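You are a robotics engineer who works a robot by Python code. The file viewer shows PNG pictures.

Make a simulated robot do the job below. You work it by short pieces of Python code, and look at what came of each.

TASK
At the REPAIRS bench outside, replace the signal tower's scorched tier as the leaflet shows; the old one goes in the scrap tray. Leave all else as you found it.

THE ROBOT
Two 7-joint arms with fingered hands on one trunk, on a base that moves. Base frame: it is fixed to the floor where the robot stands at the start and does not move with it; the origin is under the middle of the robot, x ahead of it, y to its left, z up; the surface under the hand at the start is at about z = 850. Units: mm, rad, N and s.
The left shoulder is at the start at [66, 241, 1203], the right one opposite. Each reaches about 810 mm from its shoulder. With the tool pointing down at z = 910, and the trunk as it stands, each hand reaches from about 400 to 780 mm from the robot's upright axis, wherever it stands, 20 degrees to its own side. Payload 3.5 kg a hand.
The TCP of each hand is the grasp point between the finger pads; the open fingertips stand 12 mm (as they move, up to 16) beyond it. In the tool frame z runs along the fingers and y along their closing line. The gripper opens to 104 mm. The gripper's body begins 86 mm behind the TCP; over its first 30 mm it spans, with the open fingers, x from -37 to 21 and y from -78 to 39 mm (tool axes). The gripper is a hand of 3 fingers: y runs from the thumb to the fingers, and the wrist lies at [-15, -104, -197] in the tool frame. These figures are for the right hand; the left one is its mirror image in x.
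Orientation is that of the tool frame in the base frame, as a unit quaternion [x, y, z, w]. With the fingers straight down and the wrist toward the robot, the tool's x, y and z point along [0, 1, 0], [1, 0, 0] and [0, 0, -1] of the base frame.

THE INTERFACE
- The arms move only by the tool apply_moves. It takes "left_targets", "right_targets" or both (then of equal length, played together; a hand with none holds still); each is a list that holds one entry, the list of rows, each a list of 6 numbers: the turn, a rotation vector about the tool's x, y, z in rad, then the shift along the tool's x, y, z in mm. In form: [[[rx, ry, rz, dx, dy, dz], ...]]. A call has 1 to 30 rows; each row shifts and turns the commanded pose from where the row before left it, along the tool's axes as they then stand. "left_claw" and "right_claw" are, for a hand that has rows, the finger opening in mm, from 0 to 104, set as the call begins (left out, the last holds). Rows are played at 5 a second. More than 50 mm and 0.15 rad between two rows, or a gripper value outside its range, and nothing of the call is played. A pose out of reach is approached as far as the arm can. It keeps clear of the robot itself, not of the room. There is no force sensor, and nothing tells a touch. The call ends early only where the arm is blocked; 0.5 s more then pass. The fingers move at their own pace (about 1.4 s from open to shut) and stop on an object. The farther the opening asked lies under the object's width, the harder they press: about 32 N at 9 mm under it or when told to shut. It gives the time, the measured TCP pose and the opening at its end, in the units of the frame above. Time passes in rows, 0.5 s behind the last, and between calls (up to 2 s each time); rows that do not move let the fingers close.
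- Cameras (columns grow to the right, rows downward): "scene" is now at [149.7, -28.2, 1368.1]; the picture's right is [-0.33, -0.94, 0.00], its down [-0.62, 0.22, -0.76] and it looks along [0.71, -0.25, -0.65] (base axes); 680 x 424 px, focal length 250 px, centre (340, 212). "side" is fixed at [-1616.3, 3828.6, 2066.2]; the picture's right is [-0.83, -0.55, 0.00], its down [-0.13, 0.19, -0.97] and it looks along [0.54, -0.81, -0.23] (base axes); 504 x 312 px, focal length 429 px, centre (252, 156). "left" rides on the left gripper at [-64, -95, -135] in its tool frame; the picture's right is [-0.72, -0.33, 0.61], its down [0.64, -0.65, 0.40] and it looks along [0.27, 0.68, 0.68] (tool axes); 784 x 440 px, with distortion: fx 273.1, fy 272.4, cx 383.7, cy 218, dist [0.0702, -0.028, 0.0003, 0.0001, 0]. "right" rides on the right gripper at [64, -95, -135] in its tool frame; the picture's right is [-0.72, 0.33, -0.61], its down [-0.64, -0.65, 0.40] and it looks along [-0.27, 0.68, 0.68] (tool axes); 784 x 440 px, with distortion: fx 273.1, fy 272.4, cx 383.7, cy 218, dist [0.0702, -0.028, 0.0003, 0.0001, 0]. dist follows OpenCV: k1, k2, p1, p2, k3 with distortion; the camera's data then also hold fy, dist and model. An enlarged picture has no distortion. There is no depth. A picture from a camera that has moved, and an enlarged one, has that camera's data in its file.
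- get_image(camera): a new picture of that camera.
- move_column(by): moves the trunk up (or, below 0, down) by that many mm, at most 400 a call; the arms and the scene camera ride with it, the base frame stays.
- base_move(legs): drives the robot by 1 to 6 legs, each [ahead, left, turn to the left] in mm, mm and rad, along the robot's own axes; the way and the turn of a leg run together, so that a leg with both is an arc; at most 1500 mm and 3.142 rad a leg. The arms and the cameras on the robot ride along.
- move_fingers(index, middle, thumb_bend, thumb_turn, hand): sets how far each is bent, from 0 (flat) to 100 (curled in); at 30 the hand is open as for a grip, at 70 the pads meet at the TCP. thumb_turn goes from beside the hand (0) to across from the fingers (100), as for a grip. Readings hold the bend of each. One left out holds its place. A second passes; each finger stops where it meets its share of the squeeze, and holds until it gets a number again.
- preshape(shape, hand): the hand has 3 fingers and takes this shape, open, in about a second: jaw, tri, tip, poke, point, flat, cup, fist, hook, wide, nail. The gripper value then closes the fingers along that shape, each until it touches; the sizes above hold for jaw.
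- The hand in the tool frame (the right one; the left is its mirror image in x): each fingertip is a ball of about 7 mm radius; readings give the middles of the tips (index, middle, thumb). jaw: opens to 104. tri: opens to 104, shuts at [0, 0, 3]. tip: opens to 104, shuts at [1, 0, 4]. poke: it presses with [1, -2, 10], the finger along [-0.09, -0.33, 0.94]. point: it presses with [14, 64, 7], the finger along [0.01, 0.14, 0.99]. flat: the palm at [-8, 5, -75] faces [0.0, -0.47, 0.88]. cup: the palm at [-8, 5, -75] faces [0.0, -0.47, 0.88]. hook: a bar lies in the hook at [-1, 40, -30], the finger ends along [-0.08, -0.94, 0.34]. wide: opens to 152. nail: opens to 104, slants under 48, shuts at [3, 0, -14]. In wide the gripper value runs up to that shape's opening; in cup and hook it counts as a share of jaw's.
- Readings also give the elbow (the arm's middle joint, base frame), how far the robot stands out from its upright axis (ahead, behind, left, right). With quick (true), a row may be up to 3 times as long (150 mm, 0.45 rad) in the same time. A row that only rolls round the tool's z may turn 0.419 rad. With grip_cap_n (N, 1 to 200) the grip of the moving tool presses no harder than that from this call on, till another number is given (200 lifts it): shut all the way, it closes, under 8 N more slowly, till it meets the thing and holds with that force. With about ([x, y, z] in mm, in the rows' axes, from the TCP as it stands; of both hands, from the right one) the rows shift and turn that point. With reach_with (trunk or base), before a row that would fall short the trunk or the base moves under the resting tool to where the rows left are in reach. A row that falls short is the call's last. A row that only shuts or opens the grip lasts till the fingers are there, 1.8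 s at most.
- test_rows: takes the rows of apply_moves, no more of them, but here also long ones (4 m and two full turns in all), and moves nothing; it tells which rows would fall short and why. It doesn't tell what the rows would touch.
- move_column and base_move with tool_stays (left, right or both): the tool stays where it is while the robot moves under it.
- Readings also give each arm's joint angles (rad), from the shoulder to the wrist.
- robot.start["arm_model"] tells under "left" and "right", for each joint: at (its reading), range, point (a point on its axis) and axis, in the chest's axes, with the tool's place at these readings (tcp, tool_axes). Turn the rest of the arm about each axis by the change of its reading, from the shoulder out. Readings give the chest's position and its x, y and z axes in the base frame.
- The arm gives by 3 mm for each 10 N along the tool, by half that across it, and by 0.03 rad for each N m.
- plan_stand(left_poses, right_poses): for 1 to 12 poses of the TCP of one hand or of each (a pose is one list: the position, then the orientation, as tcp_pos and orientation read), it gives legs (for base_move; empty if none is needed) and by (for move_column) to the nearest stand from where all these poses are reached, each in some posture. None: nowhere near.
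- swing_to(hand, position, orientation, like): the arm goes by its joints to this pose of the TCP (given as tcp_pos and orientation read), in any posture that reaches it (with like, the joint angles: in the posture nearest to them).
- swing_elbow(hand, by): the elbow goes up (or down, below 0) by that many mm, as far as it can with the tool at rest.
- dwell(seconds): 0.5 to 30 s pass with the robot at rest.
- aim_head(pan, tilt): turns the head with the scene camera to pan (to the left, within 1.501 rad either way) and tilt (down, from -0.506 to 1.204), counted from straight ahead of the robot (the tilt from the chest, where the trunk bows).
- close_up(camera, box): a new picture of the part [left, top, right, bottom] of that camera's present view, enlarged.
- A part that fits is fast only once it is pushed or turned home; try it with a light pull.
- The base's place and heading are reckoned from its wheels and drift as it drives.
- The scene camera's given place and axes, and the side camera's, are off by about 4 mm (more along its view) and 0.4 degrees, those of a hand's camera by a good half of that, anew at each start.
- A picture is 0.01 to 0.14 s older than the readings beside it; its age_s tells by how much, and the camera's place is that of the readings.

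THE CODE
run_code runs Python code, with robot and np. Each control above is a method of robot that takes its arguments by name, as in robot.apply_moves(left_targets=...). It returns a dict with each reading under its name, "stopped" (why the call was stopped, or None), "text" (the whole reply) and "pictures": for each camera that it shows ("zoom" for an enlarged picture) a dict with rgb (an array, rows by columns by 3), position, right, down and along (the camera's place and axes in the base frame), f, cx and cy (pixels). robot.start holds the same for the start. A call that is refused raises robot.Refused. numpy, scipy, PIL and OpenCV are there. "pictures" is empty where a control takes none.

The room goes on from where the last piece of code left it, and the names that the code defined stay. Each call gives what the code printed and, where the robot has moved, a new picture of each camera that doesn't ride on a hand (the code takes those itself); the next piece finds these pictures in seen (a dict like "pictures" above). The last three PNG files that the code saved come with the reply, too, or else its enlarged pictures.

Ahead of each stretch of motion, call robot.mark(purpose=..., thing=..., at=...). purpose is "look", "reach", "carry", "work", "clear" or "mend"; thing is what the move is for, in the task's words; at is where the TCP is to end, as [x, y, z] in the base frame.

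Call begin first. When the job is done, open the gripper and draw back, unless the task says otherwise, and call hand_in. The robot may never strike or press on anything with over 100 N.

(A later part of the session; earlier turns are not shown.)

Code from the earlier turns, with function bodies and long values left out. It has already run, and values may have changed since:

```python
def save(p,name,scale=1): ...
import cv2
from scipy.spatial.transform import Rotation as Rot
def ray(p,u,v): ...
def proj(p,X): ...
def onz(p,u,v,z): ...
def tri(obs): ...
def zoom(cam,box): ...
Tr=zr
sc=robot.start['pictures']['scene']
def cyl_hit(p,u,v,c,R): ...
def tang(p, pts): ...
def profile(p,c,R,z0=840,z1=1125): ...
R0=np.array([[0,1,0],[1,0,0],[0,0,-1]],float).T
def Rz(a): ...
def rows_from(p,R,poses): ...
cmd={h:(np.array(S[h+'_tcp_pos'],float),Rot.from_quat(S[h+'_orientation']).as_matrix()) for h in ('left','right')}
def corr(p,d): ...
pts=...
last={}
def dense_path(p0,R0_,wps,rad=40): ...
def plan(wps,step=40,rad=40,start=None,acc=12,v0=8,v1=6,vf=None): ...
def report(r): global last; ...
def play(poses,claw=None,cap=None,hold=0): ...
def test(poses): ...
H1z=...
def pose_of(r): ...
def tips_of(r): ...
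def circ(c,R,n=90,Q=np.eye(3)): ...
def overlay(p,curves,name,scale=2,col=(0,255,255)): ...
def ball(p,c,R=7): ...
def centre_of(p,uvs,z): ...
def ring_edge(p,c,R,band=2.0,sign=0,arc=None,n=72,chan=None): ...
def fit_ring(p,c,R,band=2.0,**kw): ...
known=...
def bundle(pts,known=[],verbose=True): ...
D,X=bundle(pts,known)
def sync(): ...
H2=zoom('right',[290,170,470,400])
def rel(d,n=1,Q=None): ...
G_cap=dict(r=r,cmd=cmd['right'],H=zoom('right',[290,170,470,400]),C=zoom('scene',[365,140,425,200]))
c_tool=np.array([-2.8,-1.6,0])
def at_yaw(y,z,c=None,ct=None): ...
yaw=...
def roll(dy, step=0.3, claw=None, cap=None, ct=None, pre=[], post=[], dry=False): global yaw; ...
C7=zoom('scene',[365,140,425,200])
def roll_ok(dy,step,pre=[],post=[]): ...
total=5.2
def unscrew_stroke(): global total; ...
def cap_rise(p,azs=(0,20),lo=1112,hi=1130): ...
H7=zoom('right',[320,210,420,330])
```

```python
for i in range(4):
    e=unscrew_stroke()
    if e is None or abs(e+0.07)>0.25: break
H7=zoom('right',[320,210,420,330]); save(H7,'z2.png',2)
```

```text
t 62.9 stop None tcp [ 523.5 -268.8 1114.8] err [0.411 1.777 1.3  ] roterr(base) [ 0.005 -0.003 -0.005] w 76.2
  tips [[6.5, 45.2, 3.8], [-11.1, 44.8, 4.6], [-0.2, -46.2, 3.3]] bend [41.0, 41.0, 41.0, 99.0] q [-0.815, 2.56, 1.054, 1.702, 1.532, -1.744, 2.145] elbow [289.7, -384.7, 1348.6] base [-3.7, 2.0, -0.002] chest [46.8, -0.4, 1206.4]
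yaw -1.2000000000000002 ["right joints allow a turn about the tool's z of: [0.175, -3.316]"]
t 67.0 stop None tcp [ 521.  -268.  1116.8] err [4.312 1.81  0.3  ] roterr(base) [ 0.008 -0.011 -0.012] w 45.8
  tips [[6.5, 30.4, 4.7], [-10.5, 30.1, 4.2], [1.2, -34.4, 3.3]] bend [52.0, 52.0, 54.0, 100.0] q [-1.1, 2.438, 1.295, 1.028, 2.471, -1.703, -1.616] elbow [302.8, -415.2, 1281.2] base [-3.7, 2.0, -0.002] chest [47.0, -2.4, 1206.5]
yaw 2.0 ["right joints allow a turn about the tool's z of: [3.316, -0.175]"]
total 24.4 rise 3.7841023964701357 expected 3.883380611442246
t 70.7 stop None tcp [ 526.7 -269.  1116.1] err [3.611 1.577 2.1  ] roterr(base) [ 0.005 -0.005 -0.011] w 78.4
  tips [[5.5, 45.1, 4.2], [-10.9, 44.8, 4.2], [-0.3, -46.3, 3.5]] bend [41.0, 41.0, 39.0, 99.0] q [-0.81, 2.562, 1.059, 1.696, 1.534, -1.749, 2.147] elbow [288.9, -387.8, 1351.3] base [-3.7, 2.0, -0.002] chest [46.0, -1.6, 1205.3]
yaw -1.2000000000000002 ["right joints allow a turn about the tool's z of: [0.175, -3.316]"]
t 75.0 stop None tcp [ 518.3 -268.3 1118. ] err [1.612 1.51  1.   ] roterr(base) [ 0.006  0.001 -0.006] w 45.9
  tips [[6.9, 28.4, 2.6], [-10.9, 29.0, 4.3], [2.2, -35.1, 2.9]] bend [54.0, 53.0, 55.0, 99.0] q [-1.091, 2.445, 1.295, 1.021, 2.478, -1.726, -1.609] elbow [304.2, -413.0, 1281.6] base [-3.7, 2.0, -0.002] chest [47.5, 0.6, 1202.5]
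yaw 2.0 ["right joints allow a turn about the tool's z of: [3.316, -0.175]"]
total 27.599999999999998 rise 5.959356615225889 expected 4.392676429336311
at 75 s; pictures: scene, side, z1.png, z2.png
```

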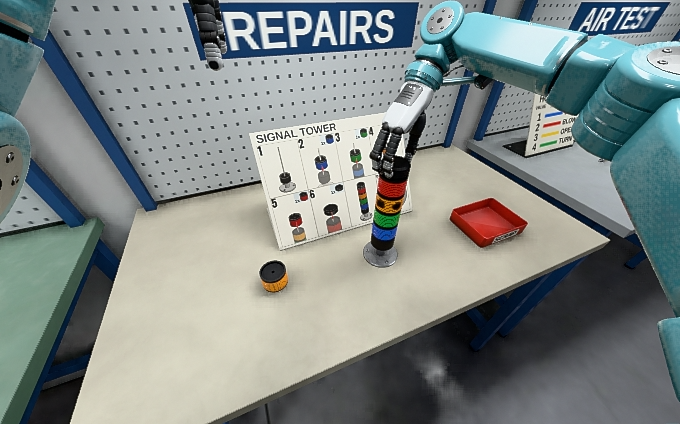

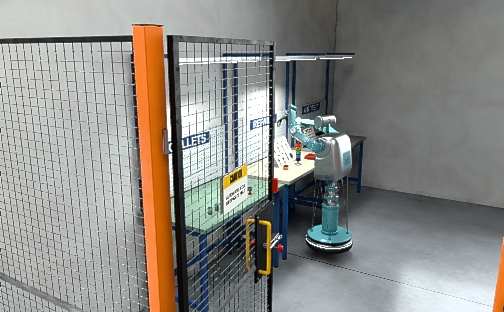

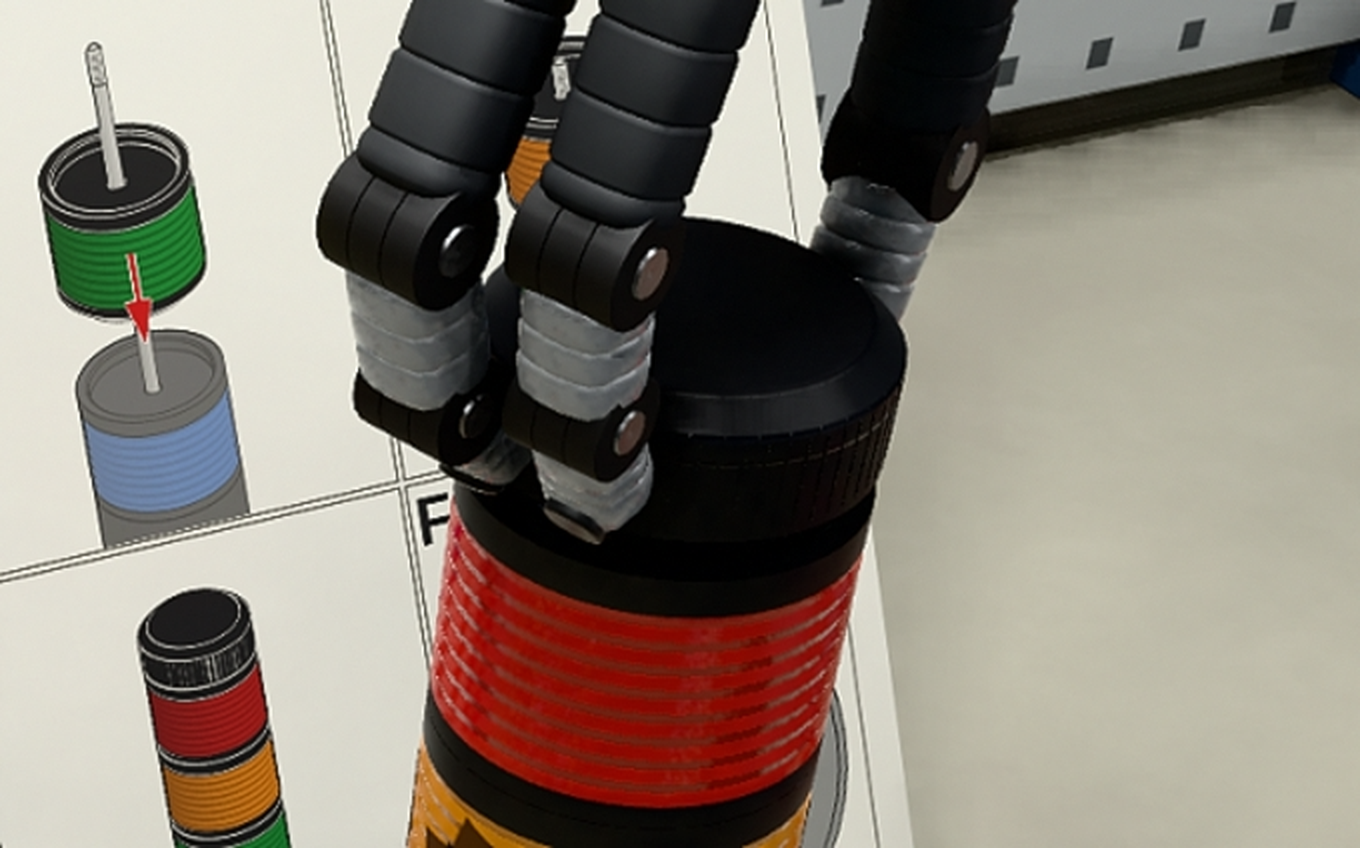

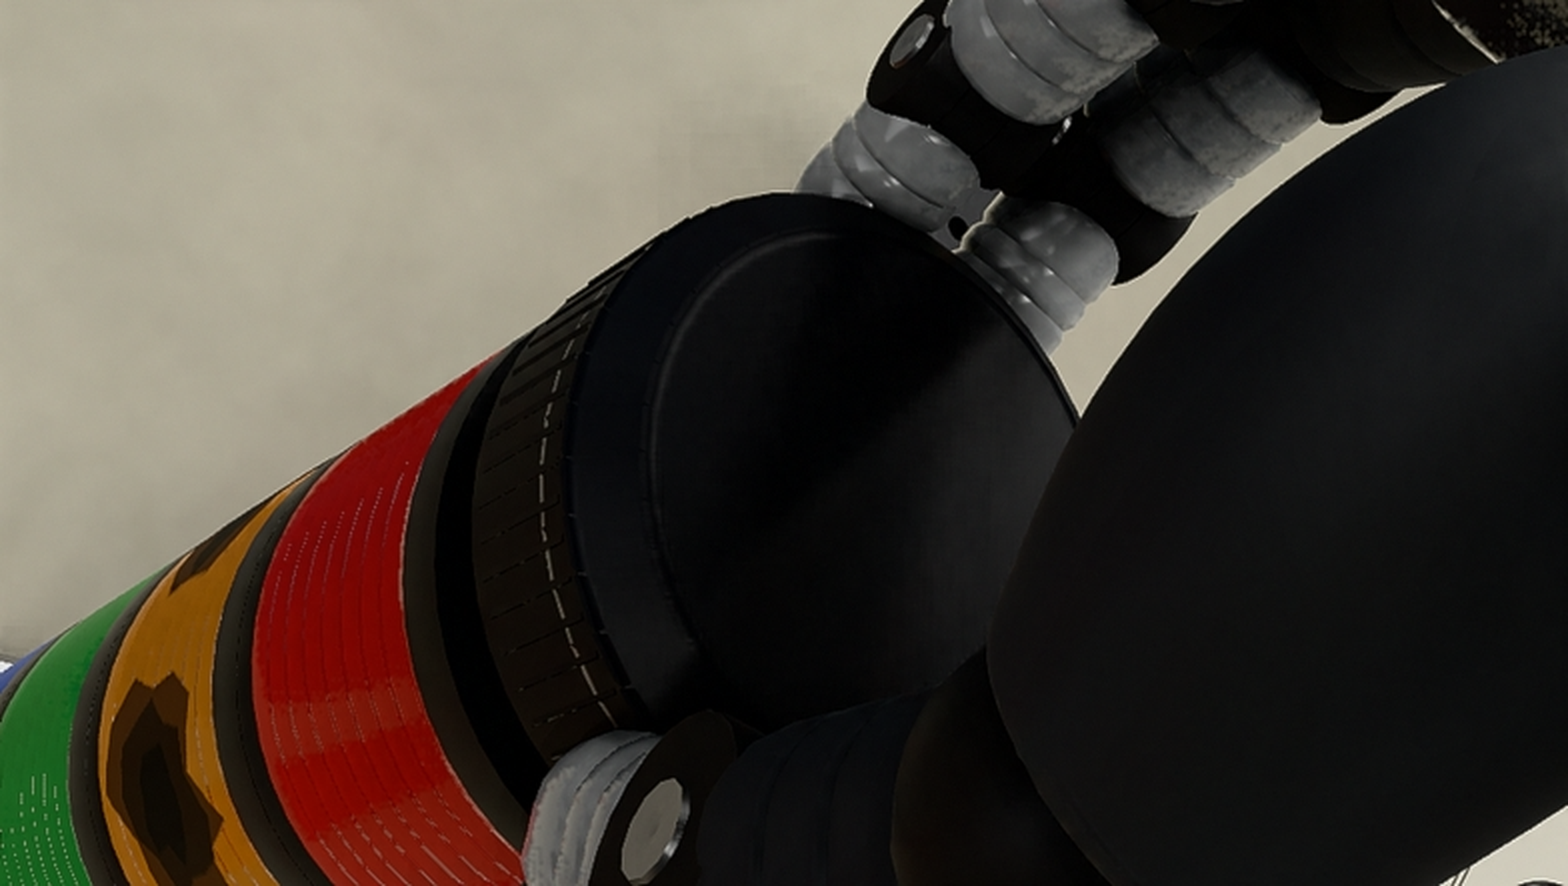

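```python
CAPFREE=dict(cmd=cmd['right'],r=last,H=H7,C=zoom('scene',[365,140,425,200]))
p0=cmd['right'][0]; Q0=cmd['right'][1]
cap_spot=np.array([445,-405.])
wps=[(p0+[0,0,38],Q0,12),([470,-385,1135],Rz(0.9)@R0,50),([*cap_spot,1000],Rz(0.1)@R0,50),([*cap_spot,895],R0)]
ps=plan(wps,step=45,v0=5,acc=8)
for q,Q in ps: print(q.round(0),round(Rot.from_matrix(Q@R0.T).as_rotvec()[2],2))
test(ps)
```

```text
[ 517. -270. 1126.] 2.0
[ 517. -270. 1143.] 2.0
[ 514. -277. 1153.] 1.97
[ 512. -281. 1153.] 1.89
[ 508. -291. 1151.] 1.79
[ 503. -303. 1149.] 1.68
[ 499. -314. 1147.] 1.58
[ 494. -326. 1145.] 1.47
[ 489. -337. 1143.] 1.36
[ 485. -349. 1141.] 1.25
[ 480. -359. 1137.] 1.14
[ 476. -368. 1131.] 1.03
[ 472. -375. 1125.] 0.92
[ 468. -383. 1114.] 0.81
[ 464. -389. 1100.] 0.7
[ 460. -393. 1083.] 0.59
[ 457. -395. 1064.] 0.48
[ 454. -398. 1046.] 0.37
[ 451. -400. 1030.] 0.26
[ 449. -402. 1015.] 0.16
[ 447. -404.  994.] 0.09
[ 445. -405.  963.] 0.06
[ 445. -405.  938.] 0.04
[ 445. -405.  918.] 0.02
[ 445. -405.  904.] 0.01
[ 445. -405.  895.] 0.0
26 rows: every row is in reach
at 75 s; pictures: scene, side, 125_zoom.png
```

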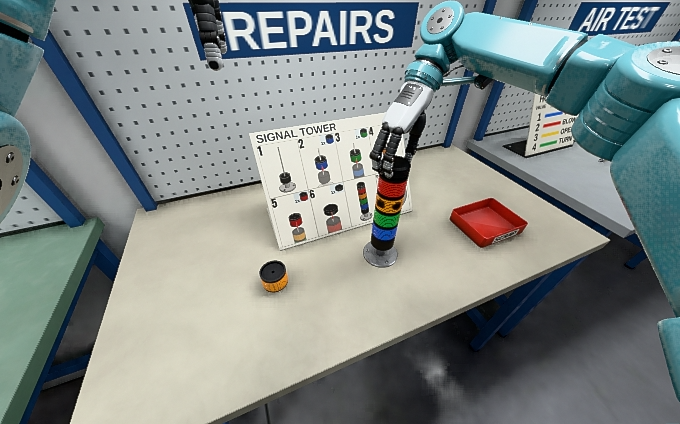

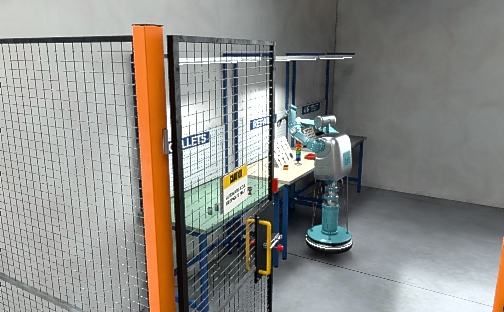

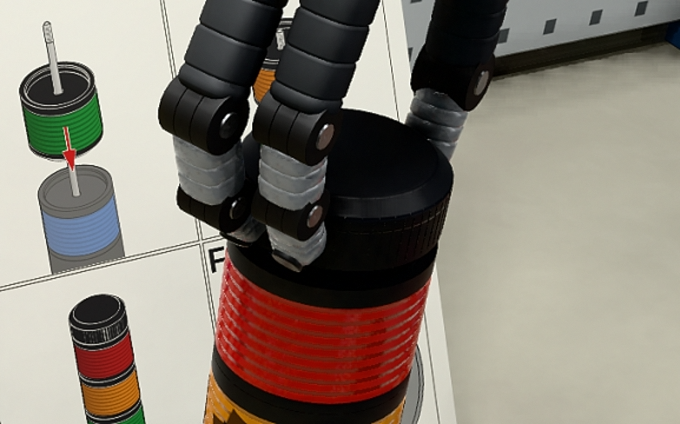

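```python
robot.mark(purpose='carry',thing='tower cap',at=[445,-405,872])
r=play(ps); yaw=0
C8=zoom('scene',[365,140,425,200]); save(C8,'z1.png',2)
a=proj(sc,[445,-405,880])[0]; print(a)
C9=zoom('scene',[a[0]-35,a[1]-35,a[0]+35,a[1]+35]); save(C9,'z2.png',2)
H9=zoom('right',[290,170,470,400]); save(H9,'z3.png',2)
ROD_L=zoom('left',[720,130,784,220])
```

```text
t 80.7 stop None tcp [ 445.2 -403.3  896.2] err [0.2 1.7 1.2] roterr(base) [ 0.004 -0.001  0.   ] w 45.3
  tips [[5.1, 29.1, 3.0], [-10.8, 30.1, 3.2], [0.3, -33.5, 3.7]] bend [54.0, 52.0, 55.0, 100.0] q [-0.937, 1.66, 0.634, 2.07, 0.831, -0.695, 0.956] elbow [114.9, -538.7, 1203.1] base [-3.7, 2.0, -0.002] chest [44.9, 0.1, 1207.4]
[443.197 254.087]
at 81 s; pictures: scene, side, z1.png, z2.png, z3.png
```

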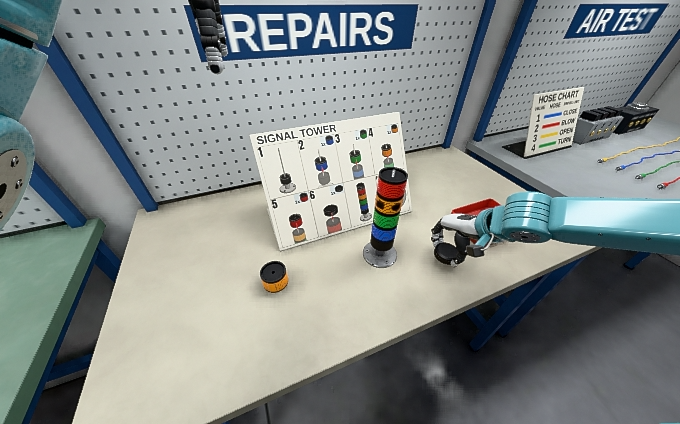

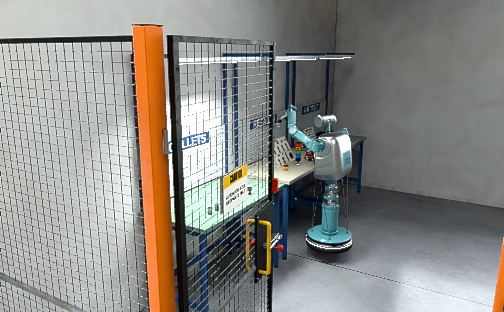

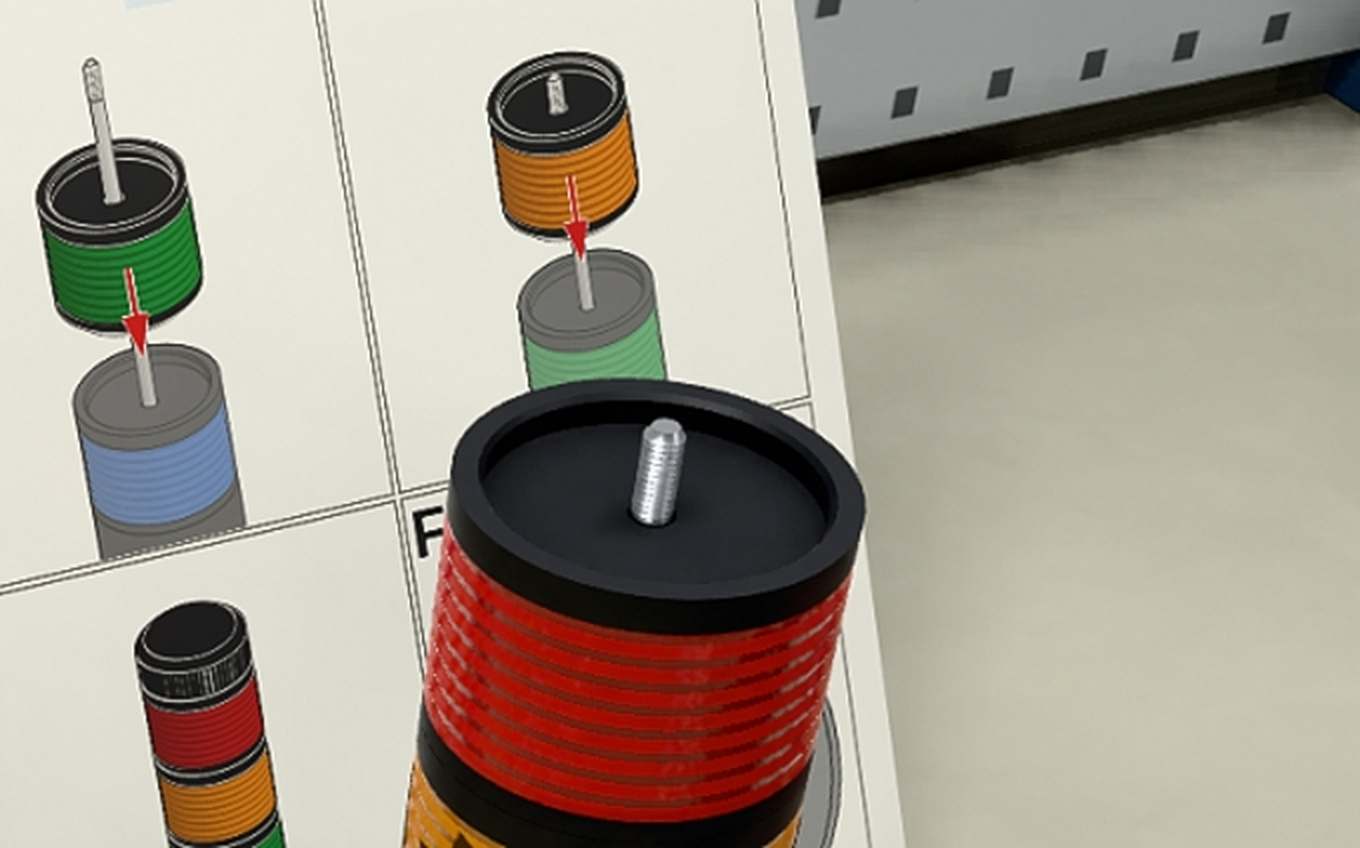

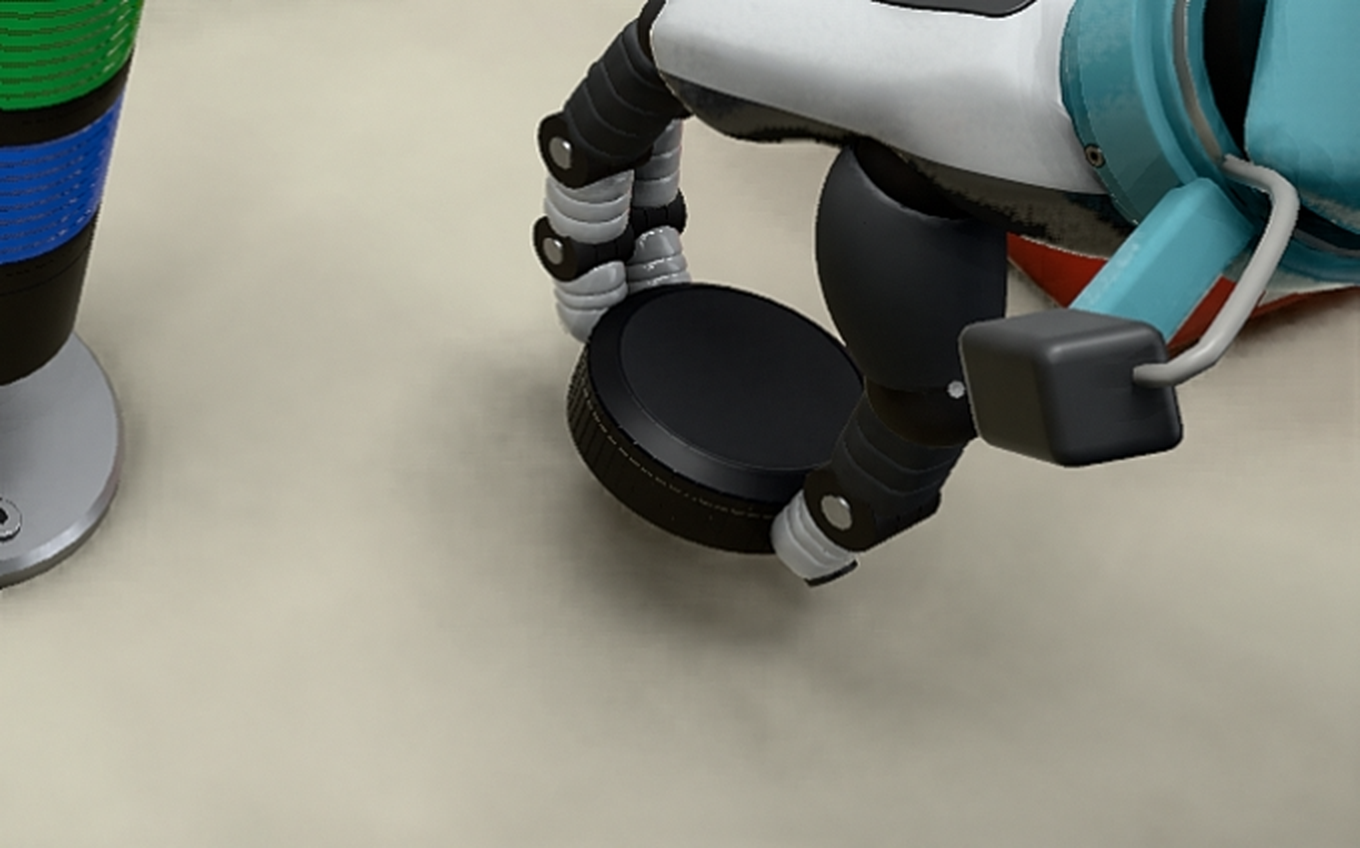

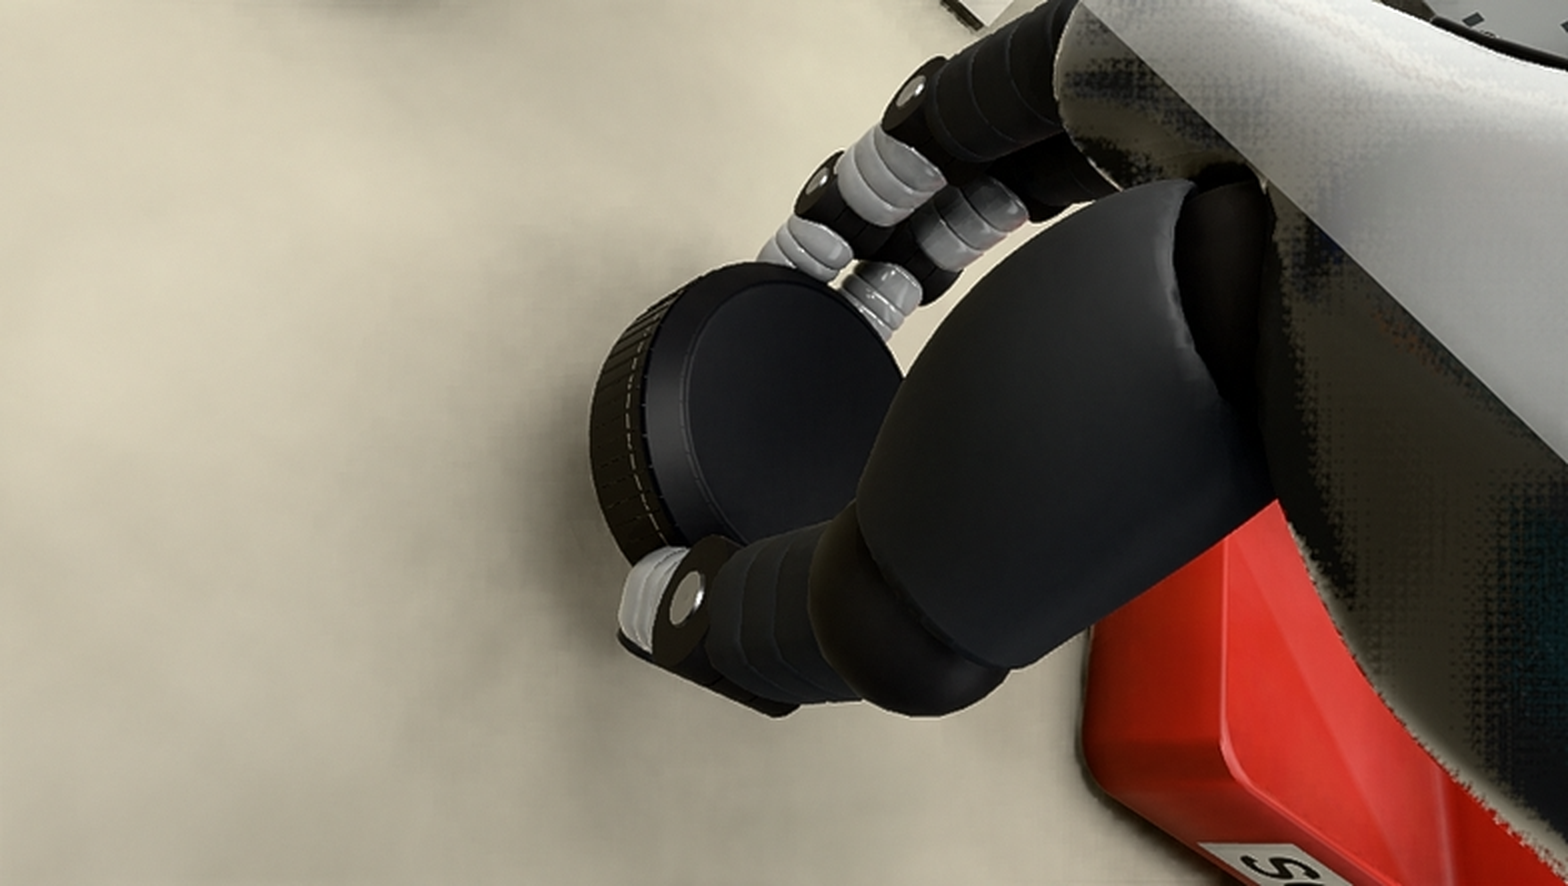

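```python
F=robot.get_image(camera='right')['pictures']['right']
pp,QQ=pose_of(last)
p=corr(H9,D['r']); cc=pp+QQ@np.array([-2,-2.5,-6.2])
overlay(p,[circ(cc,23.5),circ(cc-[0,0,2.7],29.3),circ(cc-[0,0,18.7],29.3)],'z1.png')
a=proj(corr(F,D['r']),[521.5,-269.4,855])[0]; print(a)
B9=zoom('right',[a[0]-70,max(0,a[1]-70),a[0]+70,a[1]+70]); p=corr(B9,D['r'])
overlay(p,[circ([521.5,-269.4,853],47.5)],'z2.png')
p=corr(C9,D['s']); overlay(p,[circ(cc,23.5),circ(cc-[0,0,2.7],29.3),circ(cc-[0,0,18.7],29.3),circ([521.5,-269.4,853],47.5)],'z3.png')
p=corr(C8,D['s']); o,d=ray(p,666/2,427/2); t=((X['cap'][:2]-o[:2])@d[:2])/(d[:2]@d[:2]); print('rod tip',o+t*d)
o,d=ray(p,652/2,513/2); t=((X['cap'][:2]-o[:2])@d[:2])/(d[:2]@d[:2]); print('floor',o+t*d)
print(fit_ring(p,[521.5,-269.4,1099.3],29.3,1.0,arc=lambda a:True))
```

```text
[255.67  111.588]
rod tip [ 521.29  -269.681 1107.975]
floor [ 521.265 -269.719 1093.85 ]
(array([ 520.682, -269.184, 1099.3  ]), np.float64(28.95979934564491), np.float64(0.10635000661466343), array([328.035, 241.484]))
at 81 s; pictures: z1.png, z2.png, z3.png
```

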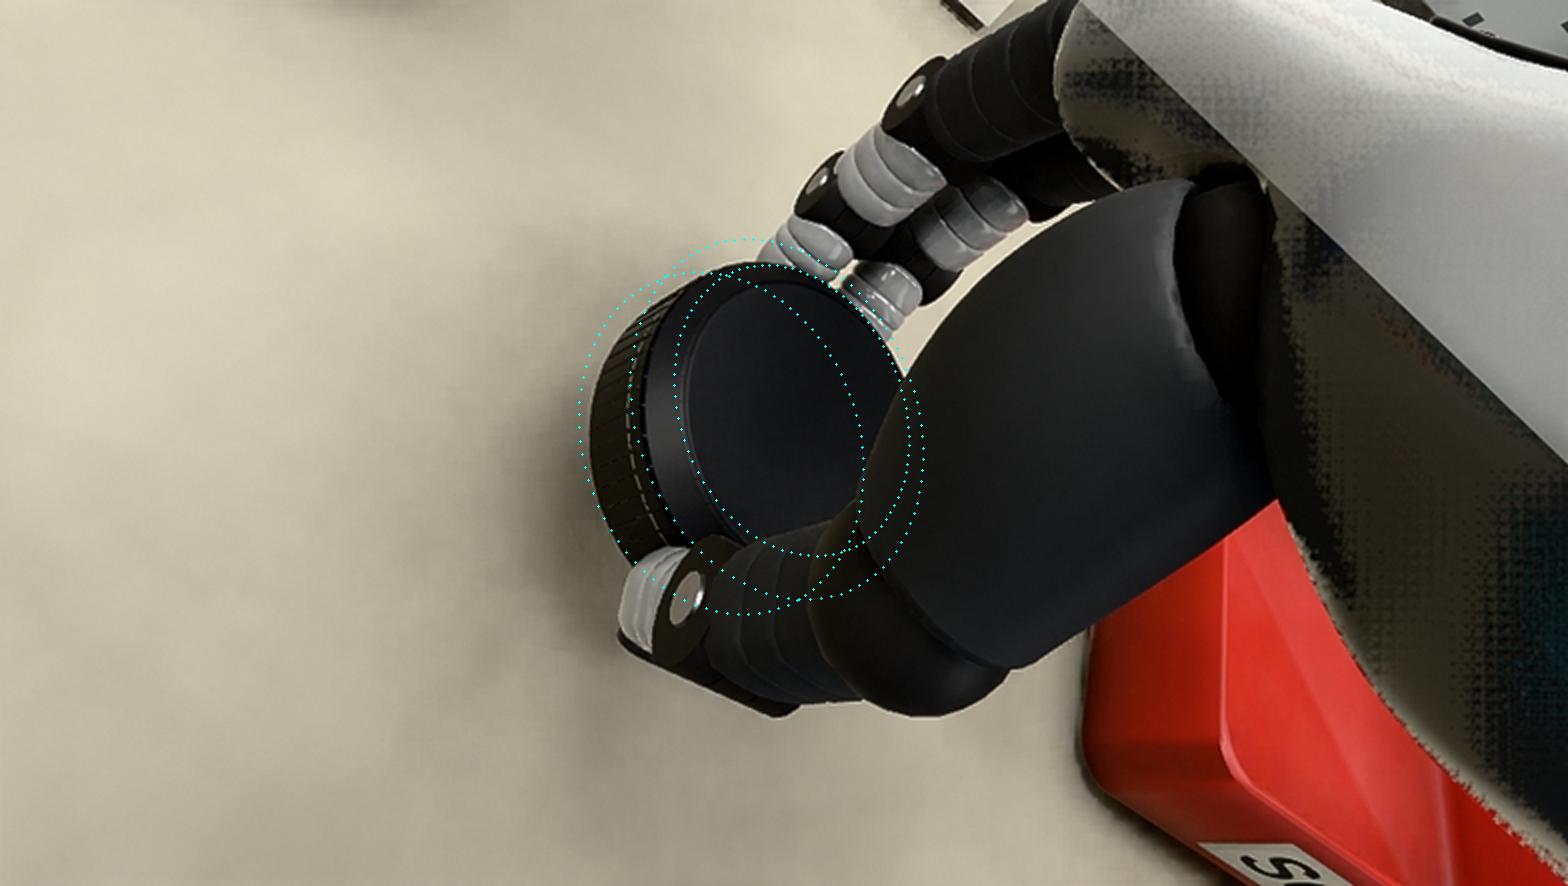

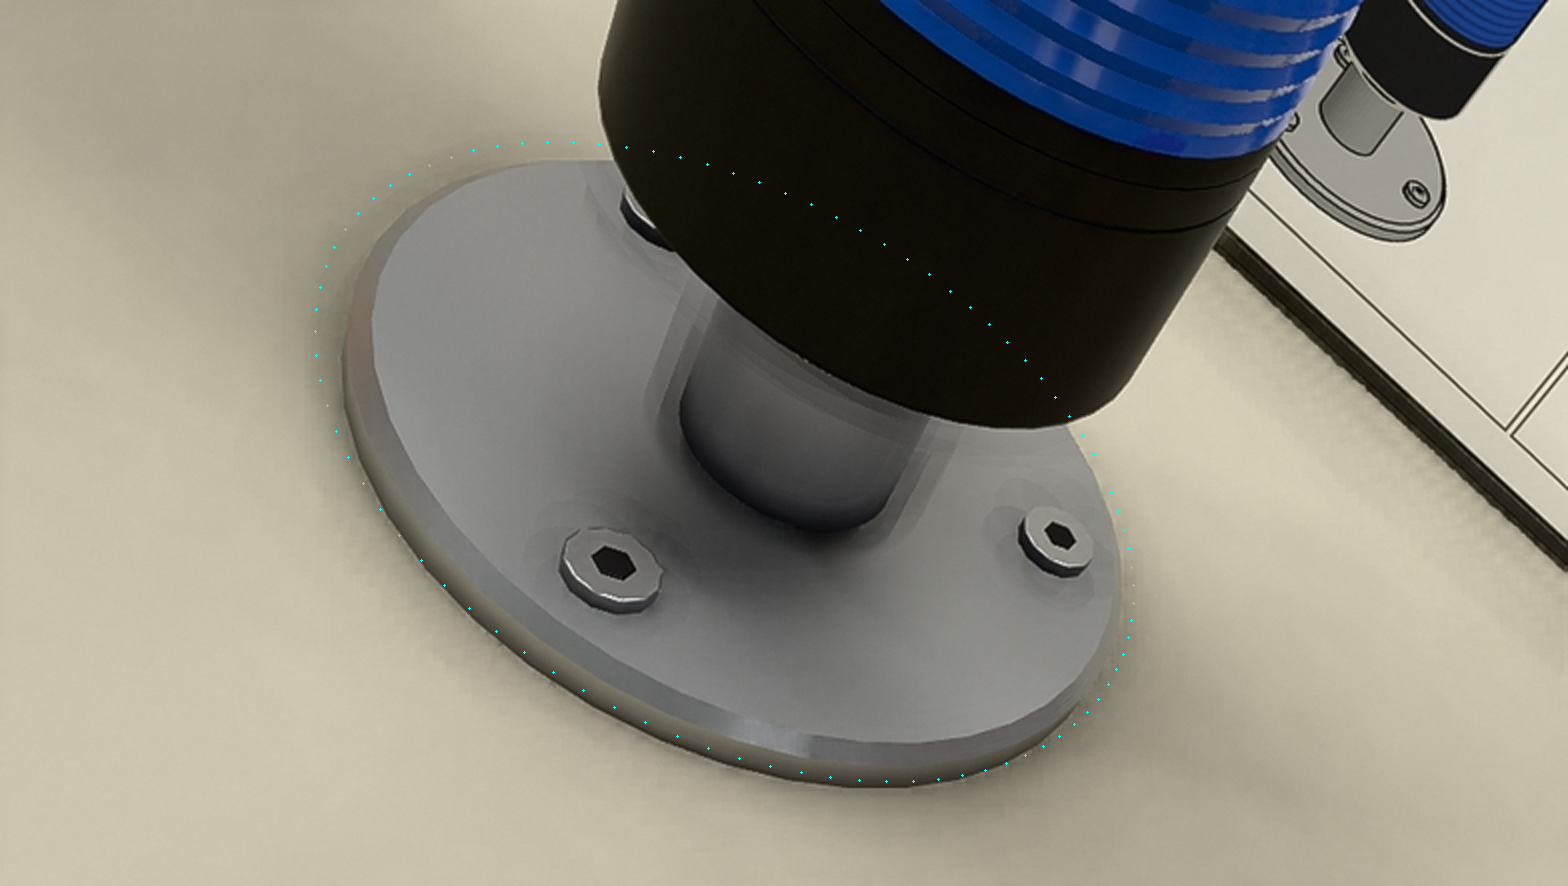

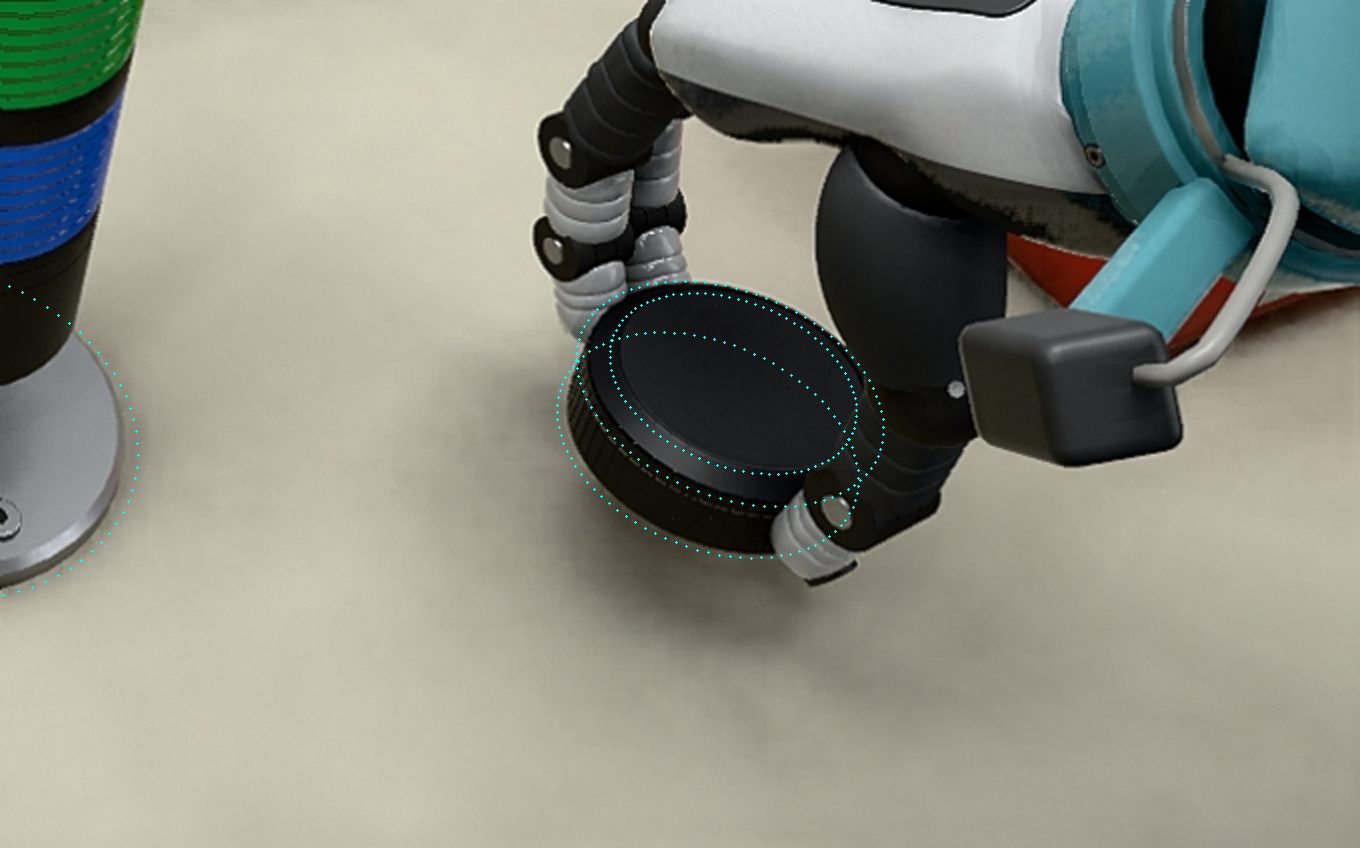

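```python
pts['sn'].append(('r',B9,613/2,563/2))
pts['sr']=[('r',B9,1060/2,535/2),('r',Tr,780/2,658/2)]
pts['sn'].append(('r',H3_:=G_cap['H'],0,0)); pts['sn'].pop()
pts['sn'].append(('r',H2,237/2,727/2)); pts['sl'].append(('r',H2,256/2,527/2))
pts['c3'].append(('r',H1z,762/2,165/2)) if False else None
D2,X2=bundle(pts,known)
for DD,XX in ((D,X),(D2,X2)):
    p=corr(B9,DD['r'])
    W=[(343,380),(380,505),(500,640),(700,750),(880,787),(1000,770),(1070,715)]
    for z in (848,851,854): print(z,centre_of(p,np.array(W)/2,z)[:2])
    print(onz(p,613/2,563/2,XX['sn'][2]),onz(p,1060/2,535/2,XX['sn'][2]))
```

```text
iTL l [-0.126  2.088]
known s [ 0.551 -0.024]
known s [-1.68  -0.574]
known r [-0.115  1.042]
known r [-0.56  -0.699]
known l [ 2.704 -0.679]
cost 20.235392979502173 159
s [-1.301 -0.209  2.978  0.001 -0.    -0.005]
l [ 2.727  0.473 -5.117  0.     0.001 -0.001]
r [ 0.415 -1.134 -5.831 -0.    -0.002  0.002]
TL [ 766.9  -11.6 1115.1]
TR [ 792.2 -432.  1115.2]
BL [613.7 -21.3 855.1]
BR [ 641.5 -440.3  855.1]
iTL [ 748.7  -21.6 1089.2]
c [ 695.4 -227.1  975.8]
c3 [ 704.2 -328.2  973.5]
c1 [ 688.6 -126.8  976.1]
hole [521.6   2.8 892.1]
sn [ 487.4 -271.5  858.1]
sl [ 537.  -239.2  858.1]
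cap [ 521.7 -269.6 1117.9]
sr [ 540.6 -298.4  857.8]
848 (array([ 522.665, -269.787,   45.709]), np.float64(0.5164771703442668))
851 (array([ 519.827, -270.894,   44.966]), np.float64(0.5080871922351449))
854 (array([ 516.989, -272.   ,   44.224]), np.float64(0.4996972149814525))
[ 485.535 -272.682  860.243] [ 537.67  -299.238  860.243]
848 (array([ 522.692, -269.638,   45.771]), np.float64(0.5144944348549032))
851 (array([ 519.856, -270.74 ,   45.029]), np.float64(0.5061499370848281))
854 (array([ 517.019, -271.843,   44.287]), np.float64(0.49780543900106267))
[ 487.249 -271.708  858.07 ] [ 540.125 -298.641  858.07 ]
at 81 s; pictures: none, as the robot has not moved
```

```python
D,X=D2,X2
robot.mark(purpose='carry',thing='tower cap',at=[445,-405,867])
r=play(plan([([445,-405,866.5],R0)],step=12,v0=8,v1=2,acc=4))
CAPSET=dict(cmd=cmd['right'],r=r,H=zoom('right',[320,210,420,330]))
robot.mark(purpose='clear',thing='tower cap',at=[445,-405,900])
r=play([],claw=82,hold=1)
CAPSET['H2']=zoom('right',[320,210,420,330]); CAPSET['r2']=r
save(CAPSET['H'],'z1.png',1.5); save(CAPSET['H2'],'z2.png',1.5)
ps=plan([([445,-405,930],R0,30),([475,-375,1150],R0,70),([522,-268.7,1150],R0,35),([522,-268.7,1088.3],R0)],step=48,acc=14,v1=4)
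print([tuple(q.round(0)) for q,Q in ps].__repr__().replace('np.float64',''))
test(ps)
```

```text
t 82.0 stop None tcp [ 445.6 -401.9  867.5] err [0.6 3.1 1. ] roterr(base) [ 0.003 -0.003  0.   ] w 45.3
  tips [[5.1, 29.1, 3.0], [-10.8, 30.1, 3.2], [-0.3, -35.0, 3.3]] bend [54.0, 53.0, 55.0, 100.0] q [-0.888, 1.768, 0.433, 2.028, 0.663, -0.578, 1.185] elbow [139.8, -531.4, 1218.9] base [-3.7, 2.0, -0.002] chest [45.0, 0.4, 1207.5]
t 83.6 stop None tcp [ 446.  -402.3  867.2] err [1.  2.7 0.7] roterr(base) [ 0.004 -0.001  0.   ] w 81.4
  tips [[6.4, 47.7, 4.1], [-11.3, 48.0, 3.4], [-0.1, -48.6, 3.1]] bend [39.0, 39.0, 38.0, 98.0] q [-0.892, 1.768, 0.435, 2.026, 0.661, -0.578, 1.187] elbow [139.8, -531.4, 1218.9] base [-3.7, 2.0, -0.002] chest [45.1, 0.1, 1207.6]
[((445.0), (-405.0), (880.0)), ((445.0), (-405.0), (907.0)), ((447.0), (-403.0), (945.0)), ((453.0), (-397.0), (990.0)), ((459.0), (-391.0), (1034.0)), ((465.0), (-385.0), (1079.0)), ((474.0), (-372.0), (1121.0)), ((490.0), (-341.0), (1147.0)), ((507.0), (-302.0), (1150.0)), ((520.0), (-274.0), (1138.0)), ((522.0), (-269.0), (1113.0)), ((522.0), (-269.0), (1096.0)), ((522.0), (-269.0), (1088.0))]
13 rows: every row is in reach
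at 84 s; pictures: scene, side, z1.png, z2.png
```

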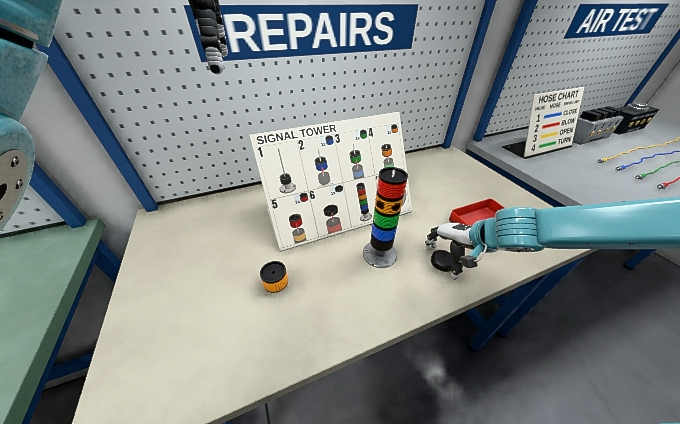

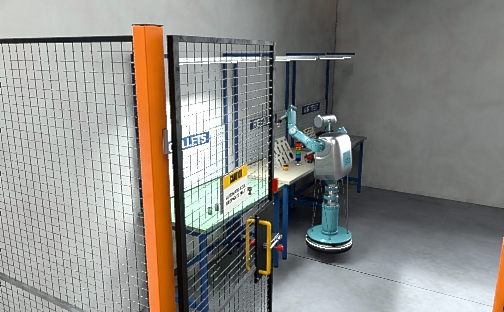

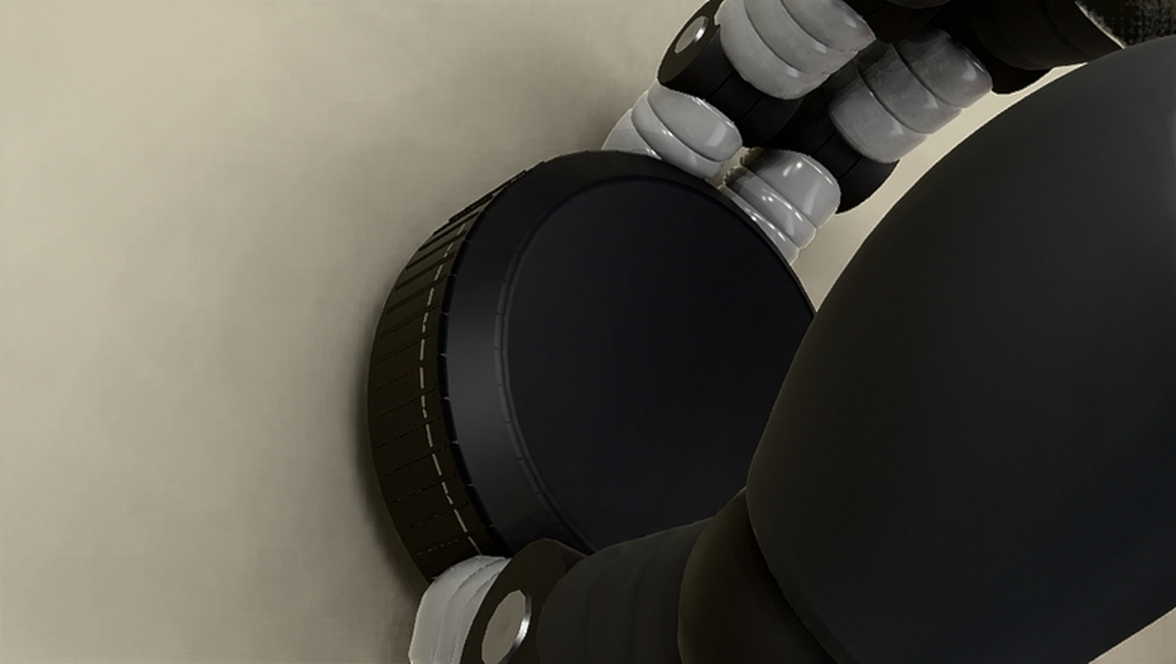

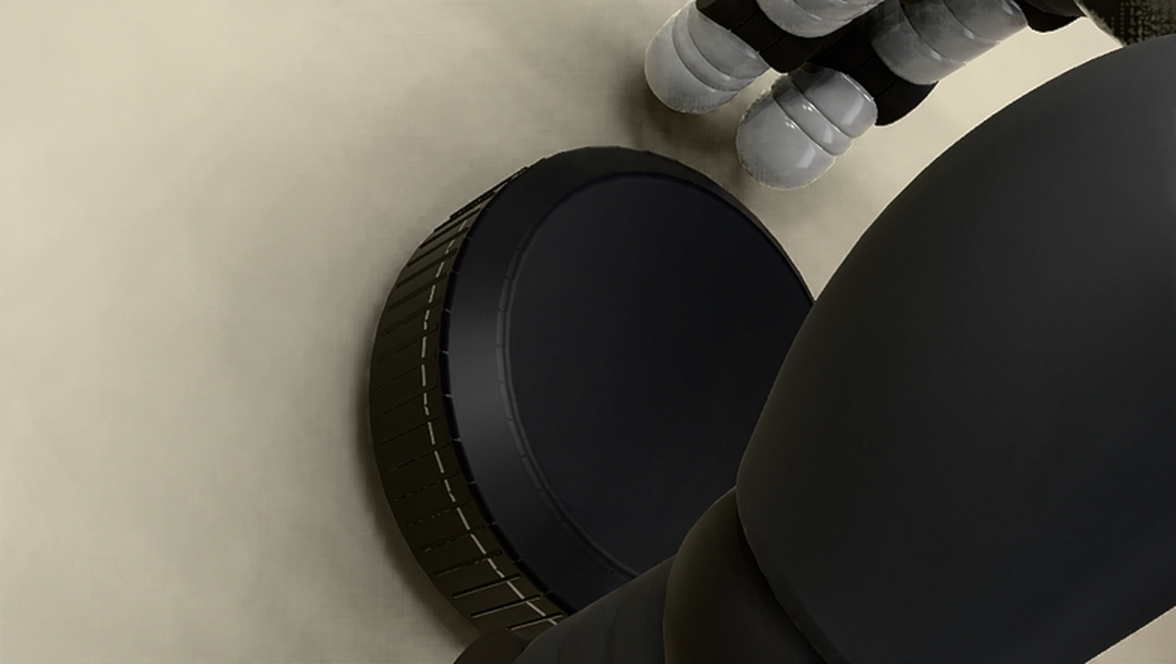

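```python
robot.mark(purpose='reach',thing='red tier',at=[522,-268.7,1088.3])
r=play(ps)
RED0=dict(cmd=cmd['right'],r=r,H=zoom('right',[320,210,420,330]),C=zoom('scene',[365,140,425,200]))
tp=tips_of(r)
p=corr(RED0['H'],D['r']); overlay(p,[ball(p,t) for t in tp]+[circ([521.5,-269.5,1099.3],29),circ([521.5,-269.5,1108],2)],'z1.png')
p=corr(RED0['C'],D['s']); overlay(p,[ball(p,t) for t in tp]+[circ([521.5,-269.5,1099.3],29),circ([521.5,-269.5,1108],2)],'z2.png')
```

```text
t 86.6 stop None tcp [ 523.5 -264.9 1088.9] err [1.5 3.8 0.6] roterr(base) [ 0.003 -0.003  0.   ] w 81.0
  tips [[6.4, 47.7, 4.1], [-10.9, 48.4, 2.8], [-0.1, -48.6, 3.1]] bend [39.0, 39.0, 39.0, 99.0] q [-0.536, 2.281, 0.691, 1.988, 1.443, -0.883, 1.1] elbow [212.8, -457.8, 1355.0] base [-3.7, 2.0, -0.002] chest [45.2, -0.8, 1206.2]
at 87 s; pictures: scene, side, z1.png, z2.png
```

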